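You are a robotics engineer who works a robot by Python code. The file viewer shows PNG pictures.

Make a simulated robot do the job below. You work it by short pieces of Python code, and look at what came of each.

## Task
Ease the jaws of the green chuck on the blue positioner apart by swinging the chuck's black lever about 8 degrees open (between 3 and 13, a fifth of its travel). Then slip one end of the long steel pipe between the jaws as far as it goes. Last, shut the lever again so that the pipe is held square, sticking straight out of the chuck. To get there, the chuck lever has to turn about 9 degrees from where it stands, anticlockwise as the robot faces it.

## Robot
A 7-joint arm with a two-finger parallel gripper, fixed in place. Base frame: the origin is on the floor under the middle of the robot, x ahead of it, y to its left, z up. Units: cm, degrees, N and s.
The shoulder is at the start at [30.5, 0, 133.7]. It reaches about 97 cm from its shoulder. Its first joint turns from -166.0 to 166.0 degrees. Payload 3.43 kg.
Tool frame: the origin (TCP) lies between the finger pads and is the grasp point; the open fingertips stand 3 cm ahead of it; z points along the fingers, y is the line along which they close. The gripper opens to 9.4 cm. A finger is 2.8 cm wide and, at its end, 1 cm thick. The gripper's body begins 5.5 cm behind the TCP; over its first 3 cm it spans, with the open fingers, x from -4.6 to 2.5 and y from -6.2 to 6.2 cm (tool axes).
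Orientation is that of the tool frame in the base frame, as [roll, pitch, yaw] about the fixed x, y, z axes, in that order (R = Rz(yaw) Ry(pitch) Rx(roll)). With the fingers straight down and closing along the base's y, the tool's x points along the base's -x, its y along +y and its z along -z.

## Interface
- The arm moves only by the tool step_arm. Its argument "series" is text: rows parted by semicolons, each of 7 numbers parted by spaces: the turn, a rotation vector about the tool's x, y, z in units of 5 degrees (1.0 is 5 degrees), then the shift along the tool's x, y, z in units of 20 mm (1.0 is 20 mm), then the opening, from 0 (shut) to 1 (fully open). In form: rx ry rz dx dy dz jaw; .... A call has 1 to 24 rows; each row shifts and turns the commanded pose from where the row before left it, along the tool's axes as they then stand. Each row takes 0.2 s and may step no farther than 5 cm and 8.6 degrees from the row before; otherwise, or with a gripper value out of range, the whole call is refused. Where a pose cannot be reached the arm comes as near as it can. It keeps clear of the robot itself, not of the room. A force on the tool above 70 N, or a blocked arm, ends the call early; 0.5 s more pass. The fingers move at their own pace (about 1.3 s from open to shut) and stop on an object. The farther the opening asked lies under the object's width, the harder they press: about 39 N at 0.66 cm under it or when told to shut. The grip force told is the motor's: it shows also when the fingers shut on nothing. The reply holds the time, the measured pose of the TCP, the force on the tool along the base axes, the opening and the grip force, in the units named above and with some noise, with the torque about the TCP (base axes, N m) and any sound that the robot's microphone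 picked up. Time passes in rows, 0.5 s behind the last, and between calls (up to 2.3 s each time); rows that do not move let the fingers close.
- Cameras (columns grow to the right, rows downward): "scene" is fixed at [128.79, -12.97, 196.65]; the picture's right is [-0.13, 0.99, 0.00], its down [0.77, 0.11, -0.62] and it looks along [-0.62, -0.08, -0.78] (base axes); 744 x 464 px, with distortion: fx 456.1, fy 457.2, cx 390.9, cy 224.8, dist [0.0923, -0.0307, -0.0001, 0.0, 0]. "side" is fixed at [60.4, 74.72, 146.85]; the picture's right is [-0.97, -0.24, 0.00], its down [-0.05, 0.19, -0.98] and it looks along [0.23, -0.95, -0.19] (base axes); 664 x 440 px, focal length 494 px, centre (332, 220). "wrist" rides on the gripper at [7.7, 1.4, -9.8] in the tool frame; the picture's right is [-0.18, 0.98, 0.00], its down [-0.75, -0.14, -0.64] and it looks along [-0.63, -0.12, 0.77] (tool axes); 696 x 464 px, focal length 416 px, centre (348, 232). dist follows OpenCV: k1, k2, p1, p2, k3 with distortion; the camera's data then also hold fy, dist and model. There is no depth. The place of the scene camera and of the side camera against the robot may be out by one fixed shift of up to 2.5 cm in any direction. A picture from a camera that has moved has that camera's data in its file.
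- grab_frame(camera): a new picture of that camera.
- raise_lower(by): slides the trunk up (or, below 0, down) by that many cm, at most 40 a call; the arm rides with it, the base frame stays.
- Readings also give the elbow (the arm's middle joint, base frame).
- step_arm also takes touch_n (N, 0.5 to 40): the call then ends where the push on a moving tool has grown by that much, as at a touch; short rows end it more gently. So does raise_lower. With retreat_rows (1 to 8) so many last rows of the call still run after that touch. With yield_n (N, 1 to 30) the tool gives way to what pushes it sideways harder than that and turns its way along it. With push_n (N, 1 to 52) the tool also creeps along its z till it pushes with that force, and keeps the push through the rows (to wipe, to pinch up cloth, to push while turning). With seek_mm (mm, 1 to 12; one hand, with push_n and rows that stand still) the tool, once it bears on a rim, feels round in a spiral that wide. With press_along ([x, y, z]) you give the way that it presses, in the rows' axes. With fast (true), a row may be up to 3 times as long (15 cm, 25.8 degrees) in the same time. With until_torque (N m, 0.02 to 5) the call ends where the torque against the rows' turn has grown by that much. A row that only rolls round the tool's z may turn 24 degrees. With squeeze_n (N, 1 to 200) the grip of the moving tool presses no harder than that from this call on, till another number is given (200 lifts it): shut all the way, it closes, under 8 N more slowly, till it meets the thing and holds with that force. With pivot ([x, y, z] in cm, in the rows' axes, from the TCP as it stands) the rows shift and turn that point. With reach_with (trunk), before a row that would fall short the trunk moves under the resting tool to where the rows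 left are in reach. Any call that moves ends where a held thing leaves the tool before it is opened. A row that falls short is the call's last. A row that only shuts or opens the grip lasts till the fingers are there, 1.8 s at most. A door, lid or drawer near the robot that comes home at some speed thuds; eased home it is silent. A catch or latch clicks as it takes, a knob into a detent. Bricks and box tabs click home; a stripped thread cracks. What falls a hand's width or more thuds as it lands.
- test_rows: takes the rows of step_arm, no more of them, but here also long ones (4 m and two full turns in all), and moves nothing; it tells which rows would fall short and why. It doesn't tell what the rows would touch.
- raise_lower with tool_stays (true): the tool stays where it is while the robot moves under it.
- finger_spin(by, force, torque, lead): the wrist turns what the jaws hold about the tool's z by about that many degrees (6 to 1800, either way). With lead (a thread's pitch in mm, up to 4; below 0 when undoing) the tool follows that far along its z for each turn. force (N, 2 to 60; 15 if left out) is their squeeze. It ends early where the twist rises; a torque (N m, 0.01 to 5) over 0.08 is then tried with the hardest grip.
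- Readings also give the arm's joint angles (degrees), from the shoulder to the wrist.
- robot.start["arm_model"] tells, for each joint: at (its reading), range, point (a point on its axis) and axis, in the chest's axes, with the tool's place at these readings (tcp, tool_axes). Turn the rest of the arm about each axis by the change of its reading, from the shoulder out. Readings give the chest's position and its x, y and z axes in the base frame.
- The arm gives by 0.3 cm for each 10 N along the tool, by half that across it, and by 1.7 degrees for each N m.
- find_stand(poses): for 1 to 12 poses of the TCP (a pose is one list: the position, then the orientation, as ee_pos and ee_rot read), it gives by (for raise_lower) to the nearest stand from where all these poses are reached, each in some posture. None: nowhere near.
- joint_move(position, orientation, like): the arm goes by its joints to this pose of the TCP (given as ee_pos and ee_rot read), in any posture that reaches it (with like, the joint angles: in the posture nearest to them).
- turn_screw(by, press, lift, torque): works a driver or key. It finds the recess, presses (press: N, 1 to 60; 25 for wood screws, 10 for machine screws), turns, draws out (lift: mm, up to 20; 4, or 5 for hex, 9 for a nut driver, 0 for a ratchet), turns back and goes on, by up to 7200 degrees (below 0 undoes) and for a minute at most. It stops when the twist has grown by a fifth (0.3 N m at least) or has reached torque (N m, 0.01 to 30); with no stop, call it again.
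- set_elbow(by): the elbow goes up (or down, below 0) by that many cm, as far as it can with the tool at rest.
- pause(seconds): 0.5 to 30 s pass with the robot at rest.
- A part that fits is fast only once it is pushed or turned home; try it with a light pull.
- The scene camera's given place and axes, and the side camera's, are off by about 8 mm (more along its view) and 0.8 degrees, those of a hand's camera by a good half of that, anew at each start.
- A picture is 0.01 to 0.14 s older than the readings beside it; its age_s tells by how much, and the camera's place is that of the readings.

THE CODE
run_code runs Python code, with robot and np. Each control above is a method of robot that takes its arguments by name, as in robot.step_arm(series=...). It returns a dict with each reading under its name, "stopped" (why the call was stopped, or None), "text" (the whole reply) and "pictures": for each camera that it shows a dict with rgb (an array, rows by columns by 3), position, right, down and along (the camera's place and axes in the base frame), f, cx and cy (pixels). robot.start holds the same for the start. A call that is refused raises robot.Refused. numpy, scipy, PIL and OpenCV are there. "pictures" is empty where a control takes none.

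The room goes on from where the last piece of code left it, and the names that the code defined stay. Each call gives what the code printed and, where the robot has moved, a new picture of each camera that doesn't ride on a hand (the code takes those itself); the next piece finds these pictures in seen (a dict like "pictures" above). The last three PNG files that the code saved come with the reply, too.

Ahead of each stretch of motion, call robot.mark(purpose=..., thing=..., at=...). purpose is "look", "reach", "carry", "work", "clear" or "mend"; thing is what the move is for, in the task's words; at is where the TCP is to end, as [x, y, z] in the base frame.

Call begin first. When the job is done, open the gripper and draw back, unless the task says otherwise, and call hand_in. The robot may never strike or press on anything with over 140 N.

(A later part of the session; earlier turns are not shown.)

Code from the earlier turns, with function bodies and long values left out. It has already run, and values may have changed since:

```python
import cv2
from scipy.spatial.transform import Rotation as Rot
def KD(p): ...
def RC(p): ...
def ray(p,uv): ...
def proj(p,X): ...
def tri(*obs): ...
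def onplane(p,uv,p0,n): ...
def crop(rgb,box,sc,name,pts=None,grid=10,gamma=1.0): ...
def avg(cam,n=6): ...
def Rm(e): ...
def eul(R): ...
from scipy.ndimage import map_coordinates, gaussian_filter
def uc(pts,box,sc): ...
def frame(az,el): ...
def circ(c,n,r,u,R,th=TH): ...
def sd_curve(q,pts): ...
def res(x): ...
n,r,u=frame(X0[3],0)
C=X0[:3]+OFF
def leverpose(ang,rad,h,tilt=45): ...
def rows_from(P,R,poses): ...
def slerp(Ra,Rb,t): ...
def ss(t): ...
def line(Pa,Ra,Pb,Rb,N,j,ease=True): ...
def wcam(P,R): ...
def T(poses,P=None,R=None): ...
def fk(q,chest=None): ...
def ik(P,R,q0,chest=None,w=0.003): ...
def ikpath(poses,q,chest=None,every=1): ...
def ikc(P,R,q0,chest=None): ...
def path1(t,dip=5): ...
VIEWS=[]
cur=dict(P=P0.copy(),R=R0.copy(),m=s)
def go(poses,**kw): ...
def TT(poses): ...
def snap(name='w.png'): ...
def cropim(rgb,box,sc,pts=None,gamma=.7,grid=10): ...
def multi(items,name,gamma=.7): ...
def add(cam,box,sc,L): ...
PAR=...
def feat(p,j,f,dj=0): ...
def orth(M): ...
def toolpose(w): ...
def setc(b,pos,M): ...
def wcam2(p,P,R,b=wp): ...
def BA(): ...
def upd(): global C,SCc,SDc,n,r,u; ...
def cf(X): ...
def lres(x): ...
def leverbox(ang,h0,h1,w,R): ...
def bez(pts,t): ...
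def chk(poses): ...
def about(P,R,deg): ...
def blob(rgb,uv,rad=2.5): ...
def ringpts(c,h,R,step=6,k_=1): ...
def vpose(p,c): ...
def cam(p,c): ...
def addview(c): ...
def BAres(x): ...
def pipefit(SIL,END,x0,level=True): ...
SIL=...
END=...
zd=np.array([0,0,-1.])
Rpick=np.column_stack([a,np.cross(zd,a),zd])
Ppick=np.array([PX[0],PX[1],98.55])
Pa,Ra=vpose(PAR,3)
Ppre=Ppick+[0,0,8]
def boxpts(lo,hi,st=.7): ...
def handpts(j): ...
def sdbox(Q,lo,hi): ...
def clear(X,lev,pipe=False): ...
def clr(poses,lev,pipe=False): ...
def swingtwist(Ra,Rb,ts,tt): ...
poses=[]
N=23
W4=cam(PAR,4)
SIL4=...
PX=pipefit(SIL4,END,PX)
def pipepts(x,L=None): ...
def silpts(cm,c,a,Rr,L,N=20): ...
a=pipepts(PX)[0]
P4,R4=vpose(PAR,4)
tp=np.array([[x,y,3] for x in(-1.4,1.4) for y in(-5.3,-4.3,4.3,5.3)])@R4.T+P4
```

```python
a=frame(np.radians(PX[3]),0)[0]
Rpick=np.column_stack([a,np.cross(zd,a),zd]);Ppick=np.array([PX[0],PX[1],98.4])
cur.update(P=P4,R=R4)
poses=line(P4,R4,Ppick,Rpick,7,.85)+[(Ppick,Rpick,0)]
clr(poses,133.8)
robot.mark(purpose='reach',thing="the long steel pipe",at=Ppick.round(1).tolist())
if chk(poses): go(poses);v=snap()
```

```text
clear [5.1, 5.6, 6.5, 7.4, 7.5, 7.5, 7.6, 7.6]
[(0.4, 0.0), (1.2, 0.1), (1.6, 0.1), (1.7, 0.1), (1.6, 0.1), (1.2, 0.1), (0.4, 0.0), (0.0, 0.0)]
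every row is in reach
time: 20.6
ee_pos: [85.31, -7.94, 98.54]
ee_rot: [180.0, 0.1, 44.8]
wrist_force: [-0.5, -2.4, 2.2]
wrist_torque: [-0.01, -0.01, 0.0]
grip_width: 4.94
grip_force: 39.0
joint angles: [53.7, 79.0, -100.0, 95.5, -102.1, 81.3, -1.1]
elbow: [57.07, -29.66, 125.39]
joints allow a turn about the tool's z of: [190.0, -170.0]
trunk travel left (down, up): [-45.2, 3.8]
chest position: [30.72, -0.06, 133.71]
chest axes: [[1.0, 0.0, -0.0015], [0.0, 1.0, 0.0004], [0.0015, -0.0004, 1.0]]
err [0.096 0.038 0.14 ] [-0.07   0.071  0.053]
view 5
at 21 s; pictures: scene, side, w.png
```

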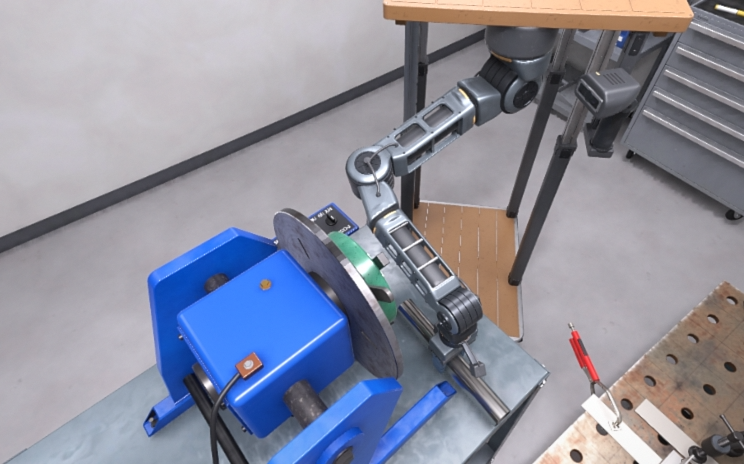

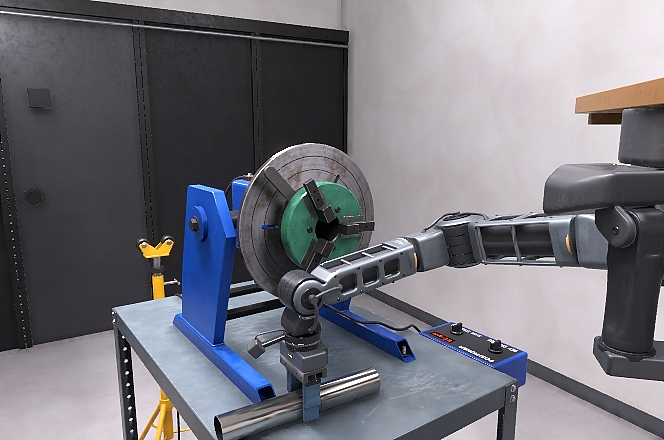

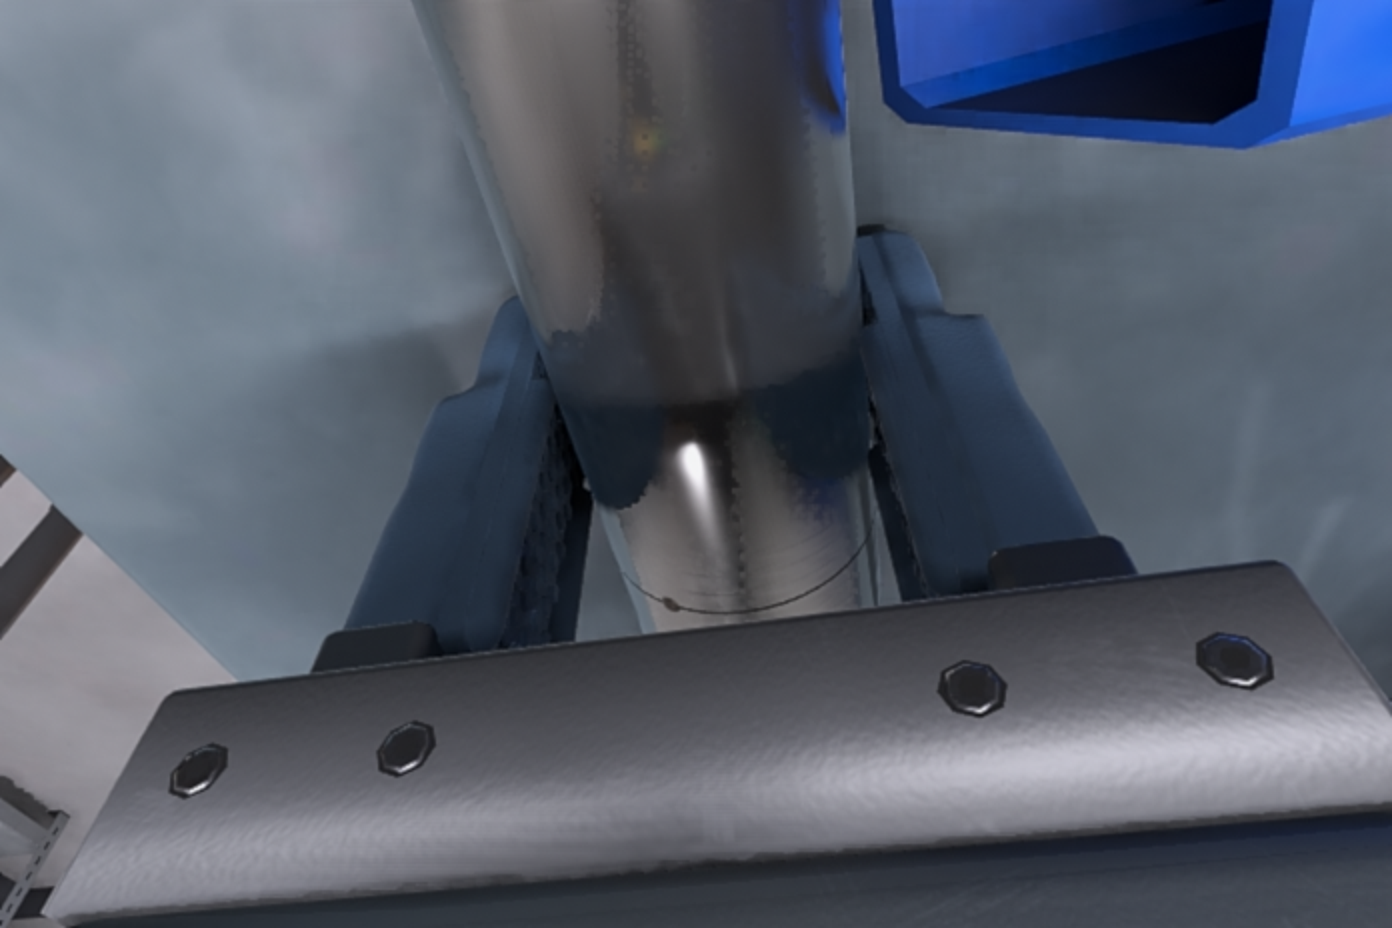

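```python
addview(5);P5,R5=vpose(PAR,5);cur.update(P=P5,R=R5)
PT=R5.T@(PX[:3]-P5);print(PT,R5.T@a);PT[1]=0
Rins=np.column_stack([n,np.cross(-u,n),-u])
Lp=PX[6]
def inspose(hend): return C+(hend+Lp/2)*n-Rins@PT
Pi=inspose(11.5)
N=23;poses=[]
for i in range(N):
    s_=(i+1)/N;t=ss(s_)
    poses.append((bez([P5,P5+[0,0,14],Pi+2*n-[0,0,8]-3*r,Pi],t),slerp(R5,Rins,ss((s_-.15)/.85)),0))
def pipecloud(P,R): return np.array([PT+[x,2.42*np.cos(t),2.42*np.sin(t)] for x in np.linspace(-Lp/2,Lp/2,20) for t in np.linspace(0,6.28,16)])@R.T+P
clr(poses,133.8);print([round(float(clear(pipecloud(p,R),133.8)),1) for p,R,j in poses])
robot.mark(purpose='carry',thing="the long steel pipe",at=inspose(0).round(1).tolist())
if chk(poses): go(poses);v=snap()
```

```text
[-0.162 -0.004  1.212] [ 1.     0.001 -0.001]
clear [7.6, 7.6, 7.6, 7.6, 6.7, 6.0, 5.7, 6.0, 6.5, 6.7, 7.3, 8.1, 9.1, 10.2, 11.0, 11.9, 12.7, 13.3, 13.8, 14.2, 14.4, 14.4, 14.4]
[19.5, 19.0, 18.2, 17.1, 15.9, 14.5, 13.3, 12.2, 11.1, 9.6, 8.3, 7.3, 6.6, 6.2, 4.9, 3.9, 3.1, 2.8, 2.6, 2.6, 2.6, 2.5, 2.5]
[(0.2, 0.0), (0.7, 0.0), (1.0, 0.0), (1.3, 0.2), (1.6, 1.5), (1.8, 2.7), (2.0, 3.8), (2.2, 4.7), (2.3, 5.5), (2.4, 6.2), (2.5, 6.6), (2.5, 7.0), (2.4, 7.2), (2.2, 7.2), (2.1, 7.1), (1.8, 6.8), (1.6, 6.4), (1.4, 5.8), (1.1, 5.1), (0.9, 4.2), (0.7, 3.2), (0.4, 2.0), (0.1, 0.7)]
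every row is in reach
time: 25.7
ee_pos: [68.05, -11.73, 127.97]
ee_rot: [-179.9, -0.1, 138.5]
wrist_force: [-0.1, -0.2, -5.6]
wrist_torque: [-0.02, 0.02, -0.01]
grip_width: 4.95
grip_force: 38.4
joint angles: [76.5, 102.0, -72.7, 125.5, -70.1, 96.9, -86.5]
elbow: [43.2, -37.08, 143.3]
joints allow a turn about the tool's z of: [40.0, -90.0]
trunk travel left (down, up): [-45.2, 3.8]
chest position: [30.71, -0.08, 133.72]
chest axes: [[1.0, 0.0, -0.0015], [0.0, 1.0, 0.0006], [0.0015, -0.0006, 1.0]]
err [-0.12   0.036 -0.182] [-0.009  0.141 -0.289]
view 6
at 26 s; pictures: scene, side, w.png
```

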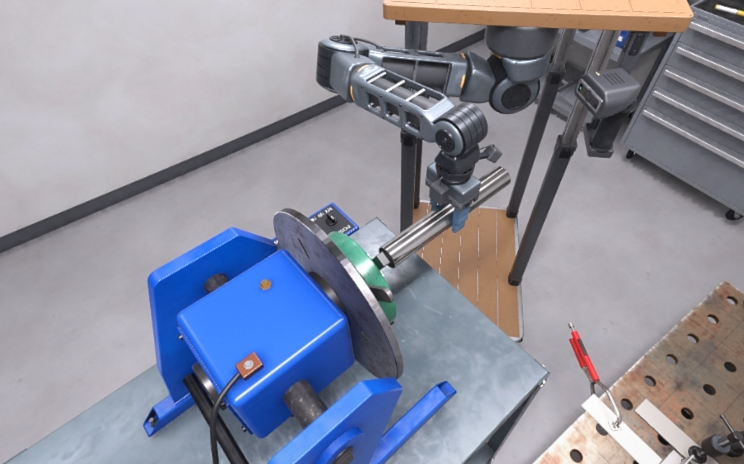

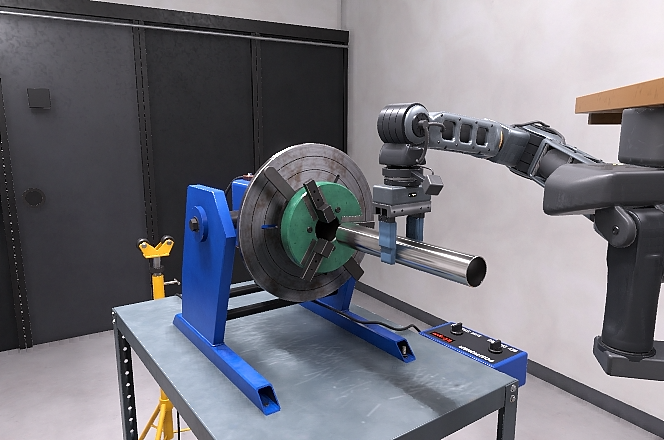

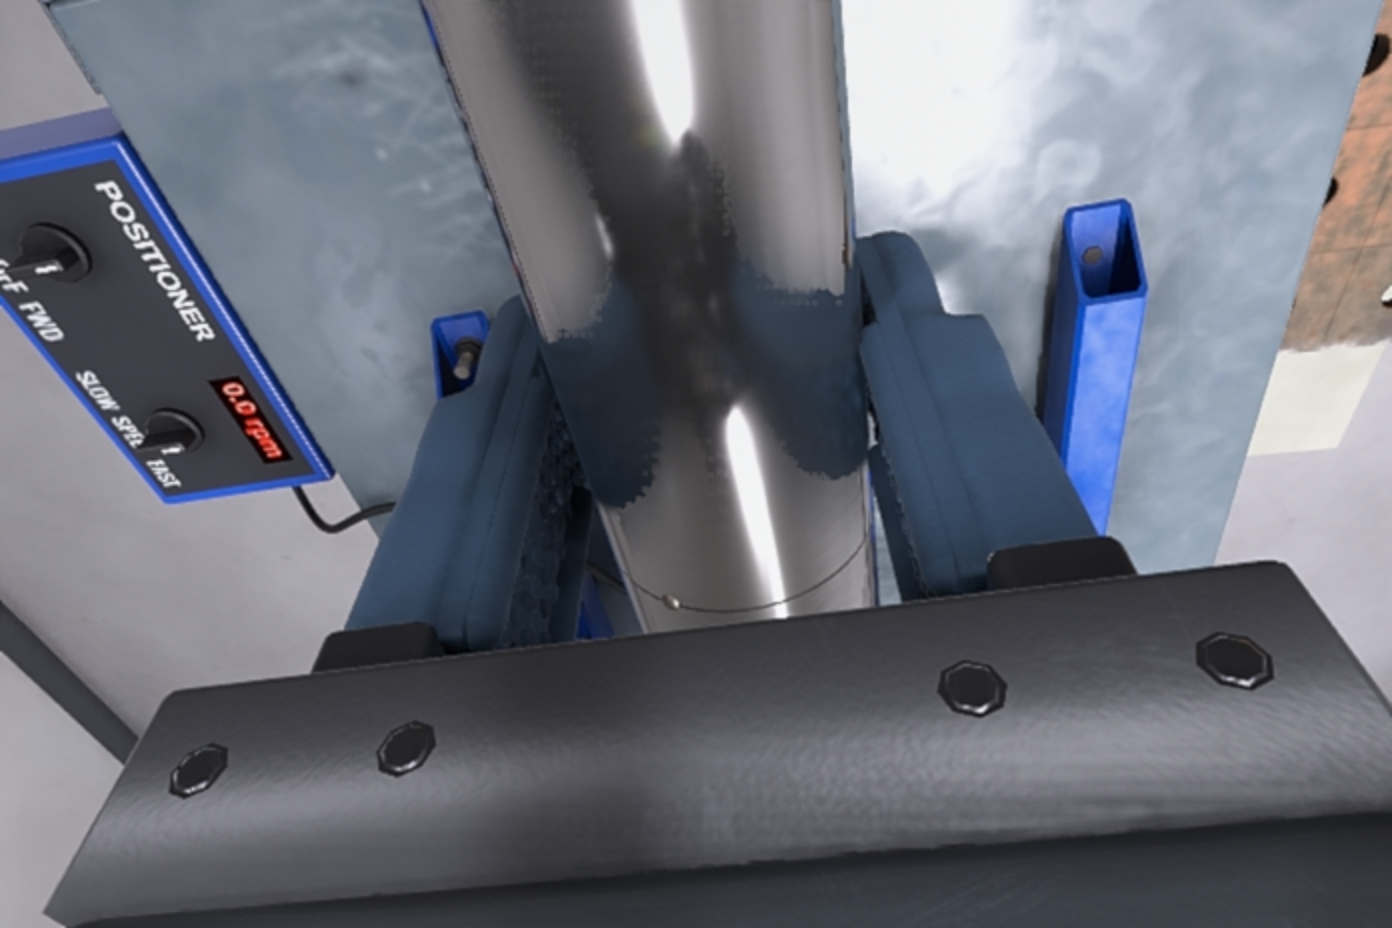

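```python
addview(6);P6,R6=vpose(PAR,6);print(cf(P6+R6@(PT+[-Lp/2,0,0])),cf(P6+R6@(PT+[Lp/2,0,0])))
cc=C+(11.5+Lp/2)*n
def ov(cm,cc=cc): return np.vstack([silpts(cm,cc,n,2.42,Lp,12)]+[proj(cm,circ(cc+sg*Lp/2*n,n,r,u,2.42,np.linspace(0,6.28,13))) for sg in(-1,1)])
crop(v['sd']['rgb'],(310,200,500,300),7,'a.png',pts=ov(SDc),gamma=.7)
crop(v['sc']['rgb'],(365,155,520,280),8,'b.png',pts=ov(SCc),gamma=.7)
crop(VIEWS[0]['w']['rgb'],(265,235,350,310),10,'c.png',gamma=.3)
```

```text
[11.635  0.092 -0.167] [44.325 -0.054 -0.103]
at 26 s; pictures: a.png, b.png, c.png
```

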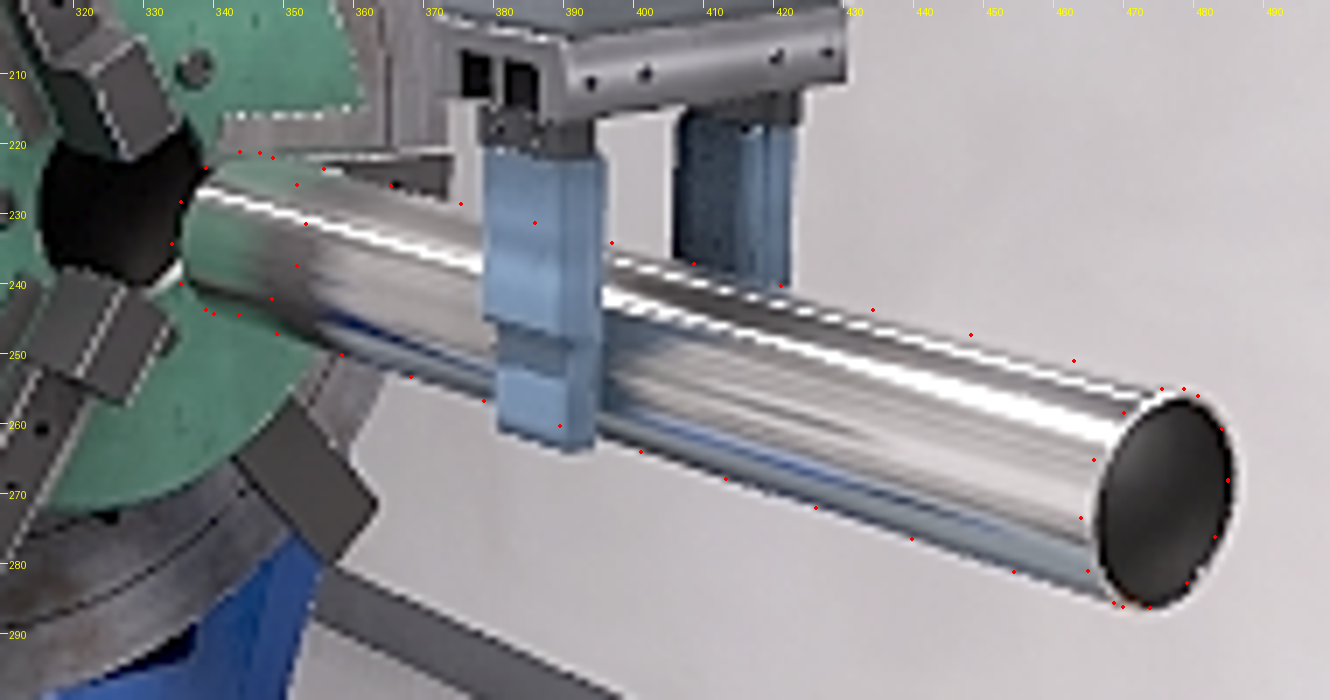

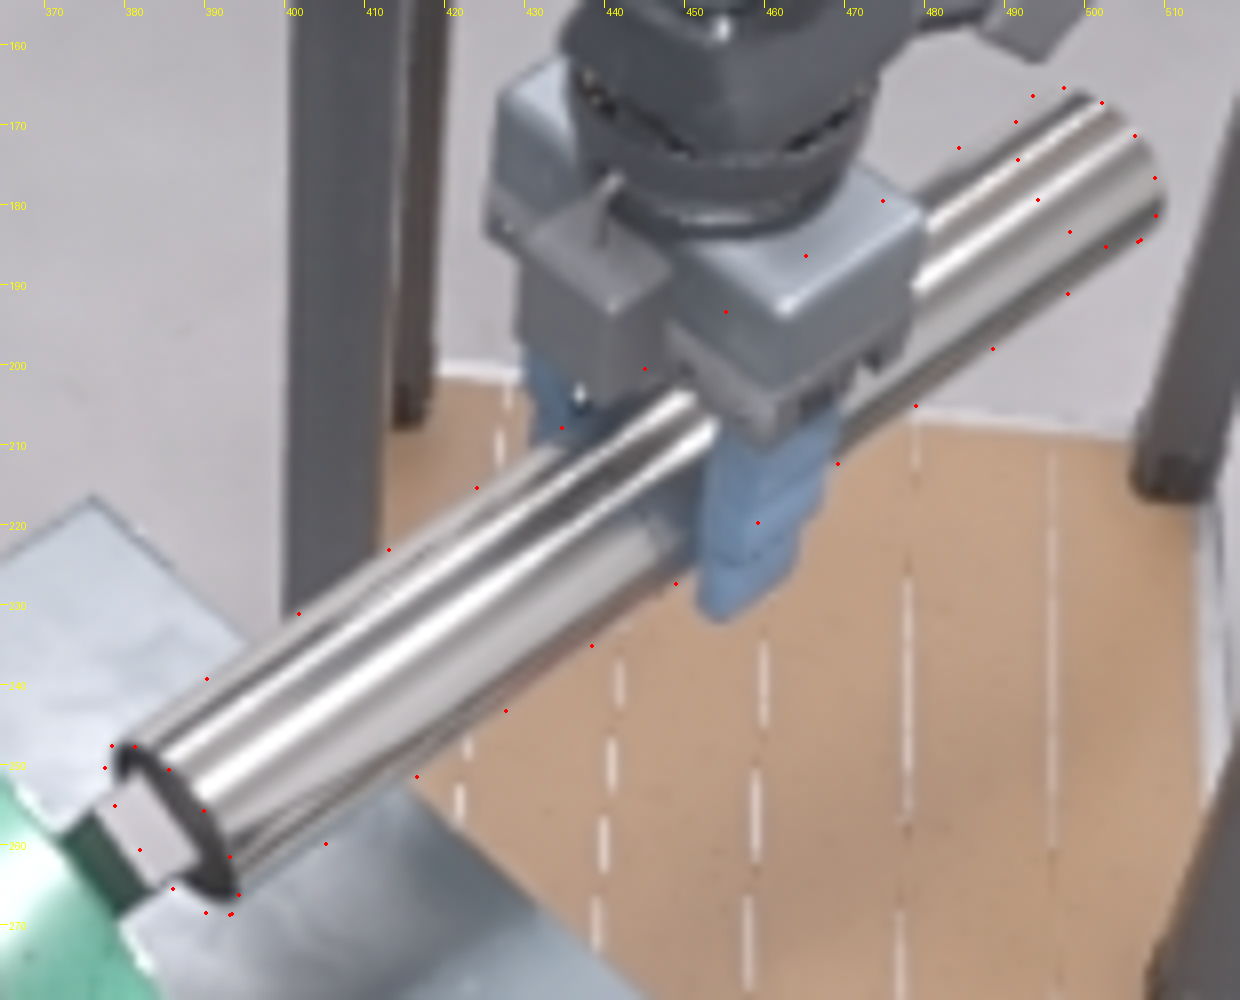

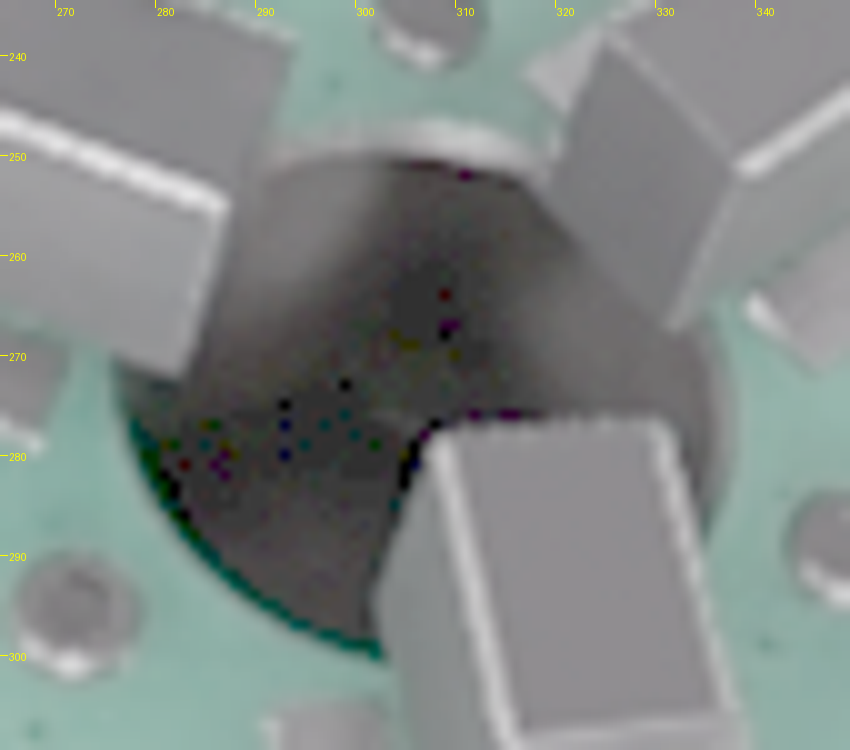

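```python
cur.update(P=P6,R=R6)
tr=-0.04*r-0.04*u
hs=[11,10.3,9.6,9,8.4,7.6,6.6,5.6,4.6,3.6,2.6,1.8,1.2,.7,.3,0,-.3,-.6,-1]
poses=[(inspose(h)+tr,Rins,0) for h in hs]
clr(poses,133.8)
robot.mark(purpose='carry',thing="the long steel pipe",at=inspose(0).round(1).tolist())
if chk(poses):
    m=go(poses,touch_n=9);v=snap();addview(7);P7,R7=vpose(PAR,7);print(cf(P7+R7@(PT+[-Lp/2,0,0])),np.array([n,r,u])@m['wrist_force'])
```

```text
clear [13.9, 13.2, 12.5, 11.9, 11.4, 10.6, 9.6, 8.6, 7.6, 6.6, 5.6, 4.8, 4.2, 3.7, 3.4, 3.1, 2.8, 2.5, 2.2]
[(0.6, 0.3), (0.7, 0.0), (0.7, 0.0), (0.6, 0.0), (0.6, 0.0), (0.8, 0.0), (1.0, 0.0), (1.0, 0.0), (1.0, 0.0), (1.0, 0.0), (1.0, 0.0), (0.8, 0.0), (0.6, 0.0), (0.5, 0.0), (0.4, 0.0), (0.3, 0.0), (0.3, 0.0), (0.3, 0.0), (0.4, 0.0)]
every row is in reach
time: 31.5
ee_pos: [77.61, -19.96, 128.08]
ee_rot: [179.9, 0.1, 139.0]
wrist_force: [-0.8, 0.9, -4.9]
wrist_torque: [0.01, 0.0, -0.01]
grip_width: 4.95
grip_force: 38.3
joint angles: [72.2, 100.3, -76.9, 104.0, -76.8, 99.8, -104.9]
elbow: [46.23, -36.52, 141.77]
joints allow a turn about the tool's z of: [130.0, -70.0]
trunk travel left (down, up): [-45.2, 3.8]
chest position: [30.72, -0.09, 133.71]
chest axes: [[1.0, 0.0, -0.0016], [0.0, 1.0, 0.0006], [0.0016, -0.0006, 1.0]]
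err [ 0.01   0.012 -0.032] [ 0.009 -0.142  0.211]
view 7
[-0.991 -0.156 -0.063] [ 1.195 -0.15  -4.9  ]
at 32 s; pictures: scene, side, w.png
```

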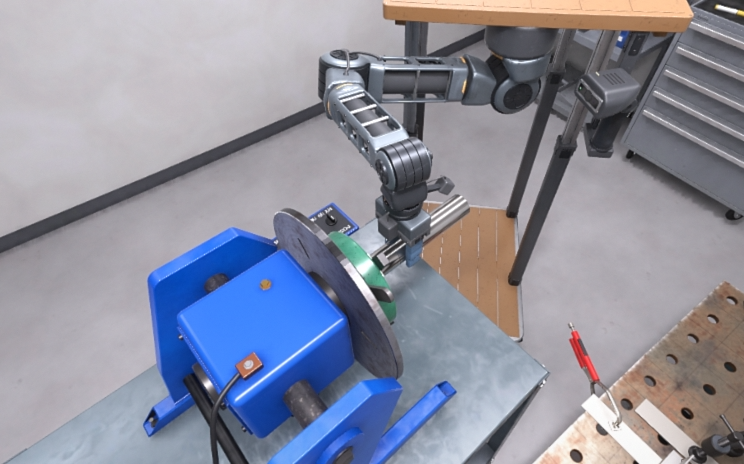

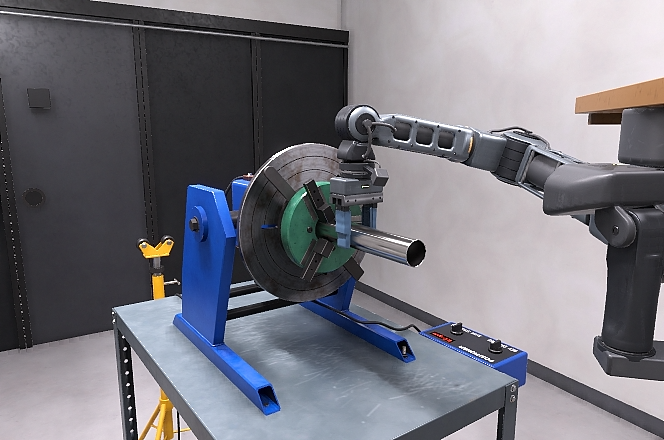

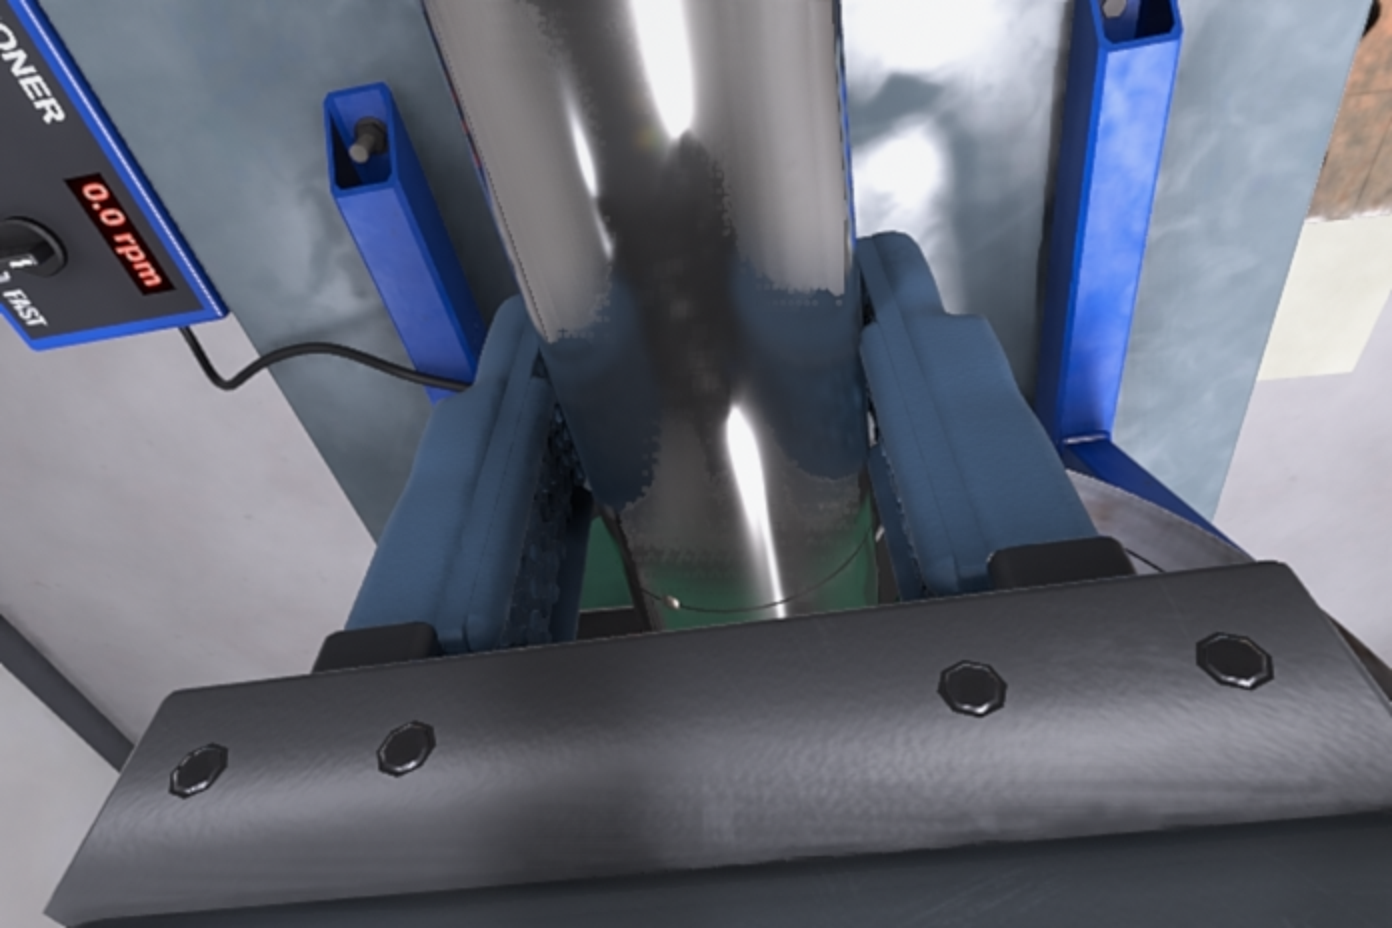

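```python
cur.update(P=P7,R=R7)
poses=[(P7-n*d+0.04*r,R7,0) for d in np.arange(.2,1.81,.2)]
if chk(poses):
    m=go(poses,touch_n=8);v=snap();addview(8);P8,R8=vpose(PAR,8);print(cf(P8+R8@(PT+[-Lp/2,0,0])),np.array([n,r,u])@m['wrist_force'])
    multi([(v['sd']['rgb'],(290,140,430,280),5,None),(v['sc']['rgb'],(345,170,485,310),5,None)],'a.png')
```

```text
[(0.2, 0.0), (0.2, 0.0), (0.2, 0.0), (0.2, 0.0), (0.2, 0.0), (0.2, 0.0), (0.2, 0.0), (0.2, 0.0), (0.2, 0.0)]
every row is in reach
time: 33.3
ee_pos: [78.1, -20.43, 128.28]
ee_rot: [179.9, 0.0, 139.0]
wrist_force: [-0.7, 0.6, -4.5]
wrist_torque: [0.02, 0.05, 0.0]
grip_width: 4.95
grip_force: 38.4
joint angles: [71.8, 100.3, -77.1, 102.6, -77.0, 99.9, -105.9]
elbow: [46.39, -36.45, 141.85]
joints allow a turn about the tool's z of: [140.0, -60.0]
trunk travel left (down, up): [-45.3, 3.7]
chest position: [30.72, -0.08, 133.71]
chest axes: [[1.0, 0.0, -0.0016], [0.0, 1.0, 0.0006], [0.0016, -0.0006, 1.0]]
stopped in row 6: the force on the tool changed by as much as was asked; the commanded pose now lies on the row's line, as far along as the tool got
err [-0.861  0.704  0.21 ] [0.014 0.074 0.038]
view 8
[-1.698 -0.169  0.049] [ 0.922  0.01  -4.5  ]
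at 33 s; pictures: scene, side, w.png, a.png
```

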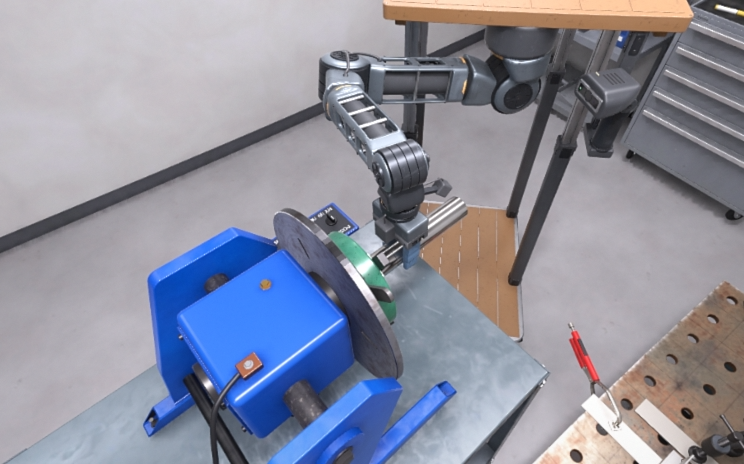

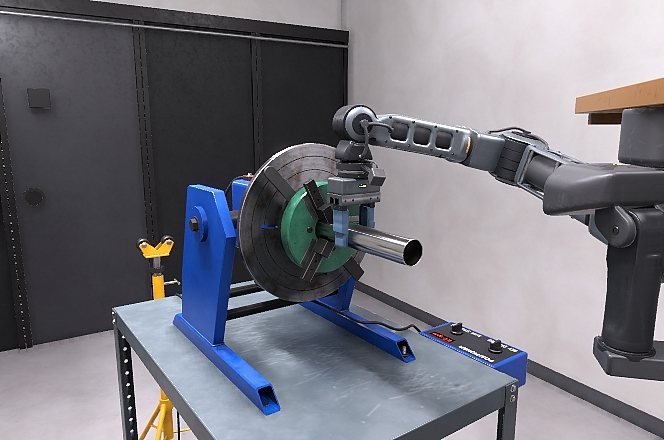

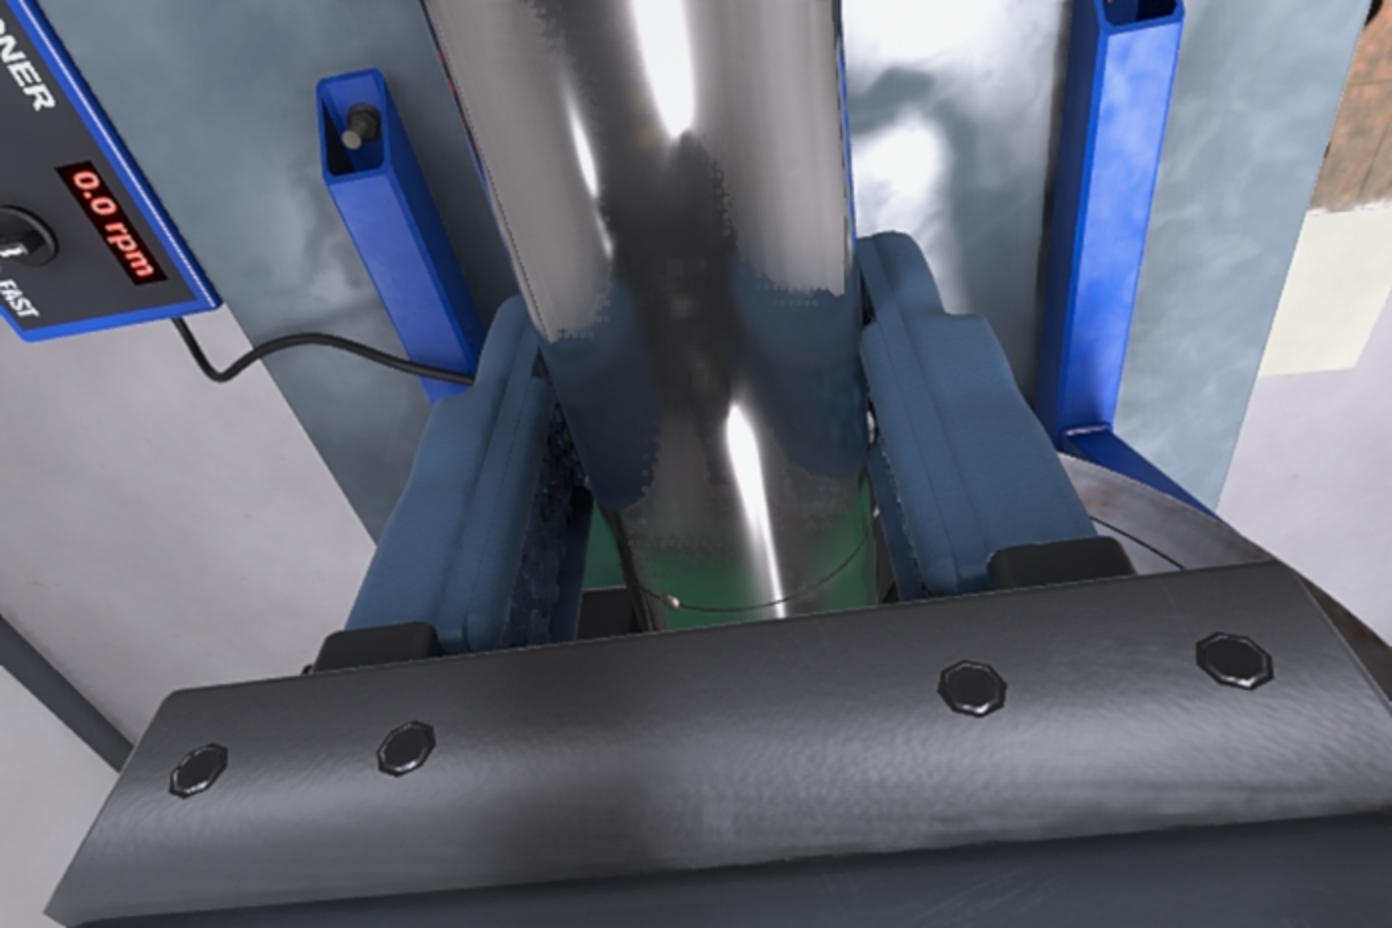

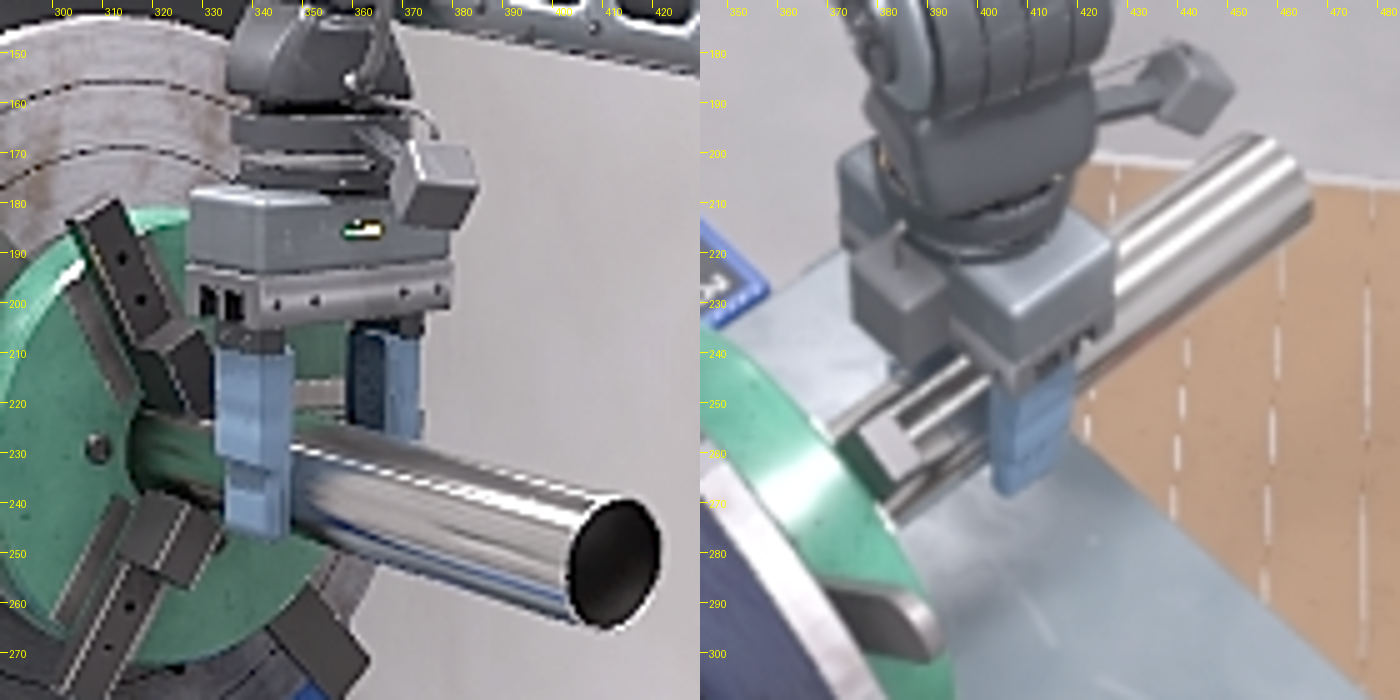

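```python
W1=cam(PAR,1)
for p_ in [(842,740),(880,850),(960,940),(1060,993),(1100,507)]:
    d=cf(onplane(W1,uc([p_],(180,40),8)[0],C+5.7*n,n));print('bore',np.hypot(*d[1:]))
for p_ in [(484,770),(450,880),(200,482)]:
    d=cf(onplane(W1,uc([p_],(305,40),8)[0],C+5.7*n,n));print('bore',np.hypot(*d[1:]))
cur.update(P=P8,R=R8)
robot.mark(purpose='work',thing="the long steel pipe",at=P8.round(1).tolist())
m=go([(P8,R8,0)]*5,push_n=12,press_along=[-1,0,0]);v=snap();addview(9);P9,R9=vpose(PAR,9);print(cf(P9+R9@(PT+[-Lp/2,0,0])),np.array([n,r,u])@m['wrist_force'],np.array([n,r,u])@m['wrist_torque'])
```

```text
bore 3.229065887538489
bore 3.2006750806977915
bore 3.2317820239449864
bore 3.253974311725606
bore 2.9021768831945605
bore 3.2721618020983856
bore 3.266207547746149
bore 3.2552150609145767
time: 34.9
ee_pos: [78.24, -20.58, 128.35]
ee_rot: [-179.9, -0.1, 138.9]
wrist_force: [-9.8, 6.4, -3.2]
mean force: [-7.61, 5.81, -4.07]
wrist_torque: [0.06, 0.03, -0.13]
grip_width: 4.82
grip_force: 38.4
joint angles: [71.5, 100.4, -77.2, 101.9, -76.8, 100.2, -106.0]
elbow: [46.77, -36.12, 142.0]
joints allow a turn about the tool's z of: [150.0, -60.0]
trunk travel left (down, up): [-45.3, 3.7]
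chest position: [30.61, 0.09, 133.67]
chest axes: [[1.0, 0.0, -0.0011], [0.0, 1.0, 0.0002], [0.0011, -0.0002, 1.0]]
err [ 0.075 -0.194  0.151] [-0.117  0.245 -0.115]
view 9
[-1.855 -0.109  0.158] [11.589  1.642 -3.2  ] [-0.025 -0.062 -0.13 ]
at 35 s; pictures: scene, side, w.png
```

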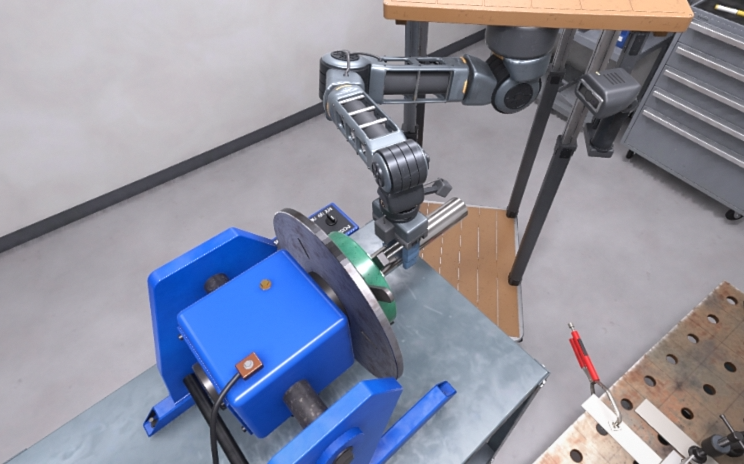

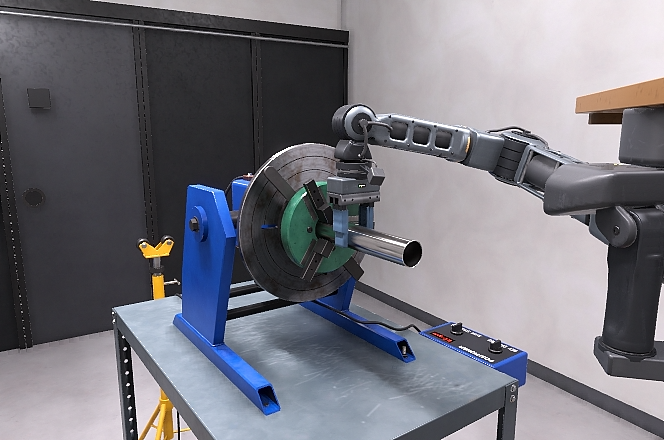

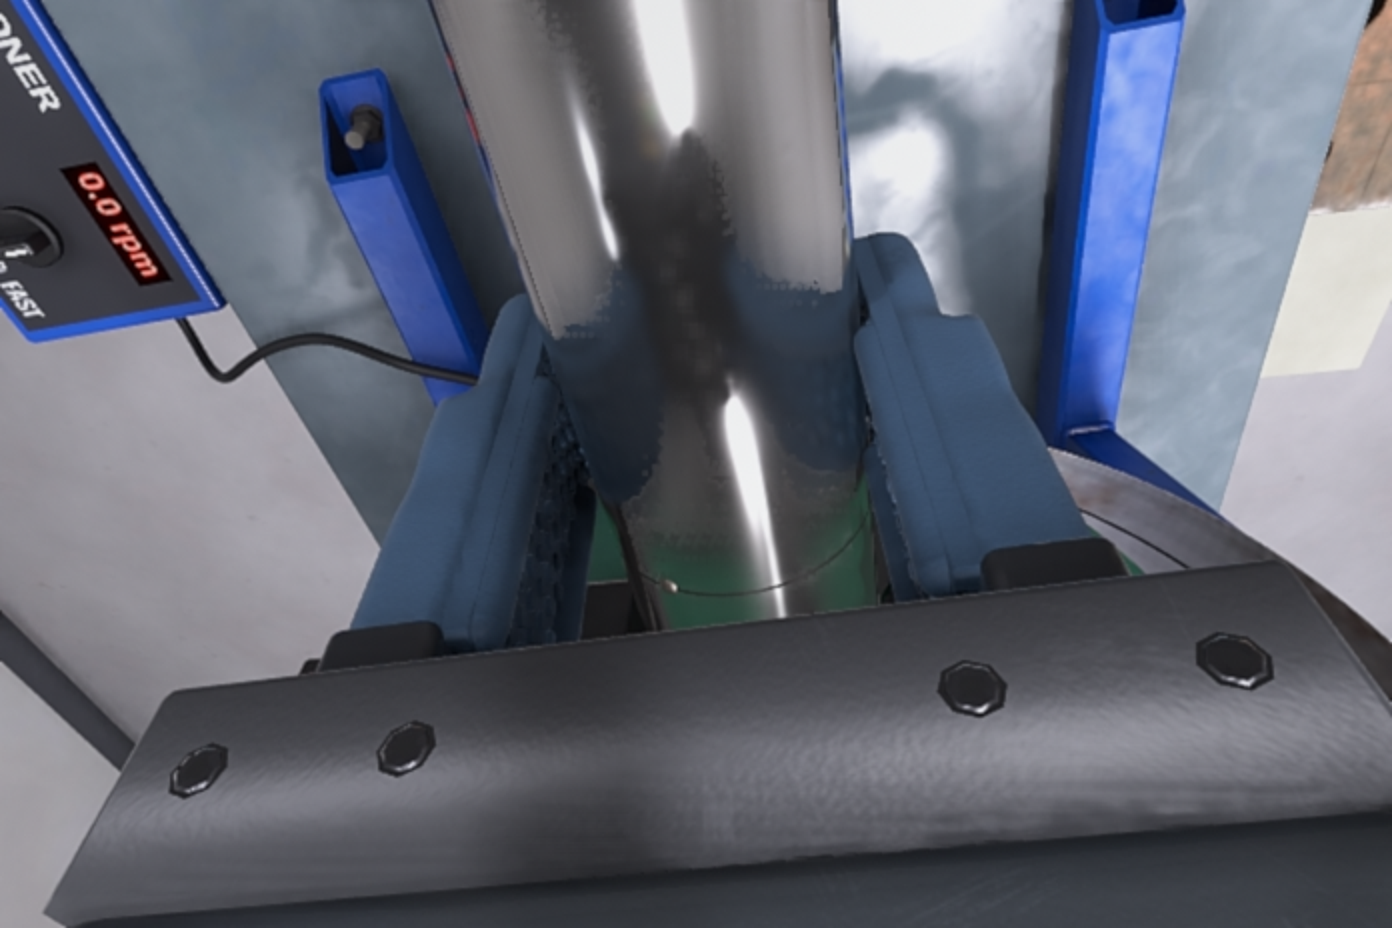

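```python
def endring(v,guess,a):
    # inner dark edge of the outer pipe end in the side camera
    g=v['sd']['rgb'].astype(float).mean(2);c0=proj(SDc,guess)[0];pts=[]
    for th in np.linspace(0,2*np.pi,36,endpoint=False):
        d=np.array([np.cos(th),np.sin(th)]);sv=np.arange(4,18,.05);pr=map_coordinates(g,(c0+np.outer(sv,d)).T[::-1],order=1)
        gr=gaussian_filter(np.gradient(pr),8);k=np.argmax(gr>0.6*gr.max());k=k+np.argmax(gr[k:k+30]);pts.append(c0+sv[k]*d)
    return cv2.fitEllipse(np.array(pts,np.float32))
for i in(7,8,9):
    e=endring(VIEWS[i],C+31.2*n,n);print(i,e,cf(onplane(SDc,e[0],C,r)))
cur.update(P=P9,R=R9)
piv=C+5.4*n;poses=[]
for i in range(7):
    t=ss((i+1)/7);Q=Rot.from_rotvec((5.8*r+.9*u)*t,degrees=True).as_matrix()
    poses.append((piv+Q@(P9-piv)+n*(.22*min(1,(i+1)/2)+.2*t)+(-.1*u+.2*r)*t,Q@R9,0))
robot.mark(purpose='carry',thing="the long steel pipe",at=poses[-1][0].round(1).tolist())
if chk(poses):
    m=go(poses);v=snap();addview(10);P10,R10=vpose(PAR,10);print(np.array([n,r,u])@m['wrist_force'],np.array([n,r,u])@m['wrist_torque'])
```

```text
7 ((415.5797424316406, 252.86117553710938), (17.98765754699707, 26.625898361206055), 16.112184524536133) [31.834  0.     0.148]
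8 ((412.24627685546875, 252.247314453125), (18.13556671142578, 26.316173553466797), 17.652921676635742) [31.04   0.     0.088]
9 ((412.0483093261719, 253.52133178710938), (18.154905319213867, 26.37395477294922), 17.850561141967773) [31.002  0.    -0.145]
[(0.1, 0.3), (0.2, 0.8), (0.2, 1.1), (0.2, 1.2), (0.2, 1.1), (0.2, 0.8), (0.1, 0.3)]
every row is in reach
time: 36.7
ee_pos: [77.76, -20.56, 127.41]
ee_rot: [-179.8, 5.2, 139.8]
wrist_force: [-3.1, 0.1, 1.2]
wrist_torque: [0.14, 0.15, 0.08]
grip_width: 4.82
grip_force: 38.8
joint angles: [73.5, 100.3, -77.6, 107.1, -81.6, 97.4, -104.8]
elbow: [45.09, -37.24, 141.79]
joints allow a turn about the tool's z of: [190.0, -60.0]
trunk travel left (down, up): [-45.3, 3.7]
chest position: [30.74, -0.12, 133.65]
chest axes: [[1.0, 0.0, -0.0013], [0.0, 1.0, 0.0006], [0.0013, -0.0006, 1.0]]
err [ 0.098 -0.139  0.093] [0.22  0.373 0.028]
view 10
[2.398 1.967 1.2  ] [-0.006 -0.205  0.08 ]
at 37 s; pictures: scene, side, w.png
```

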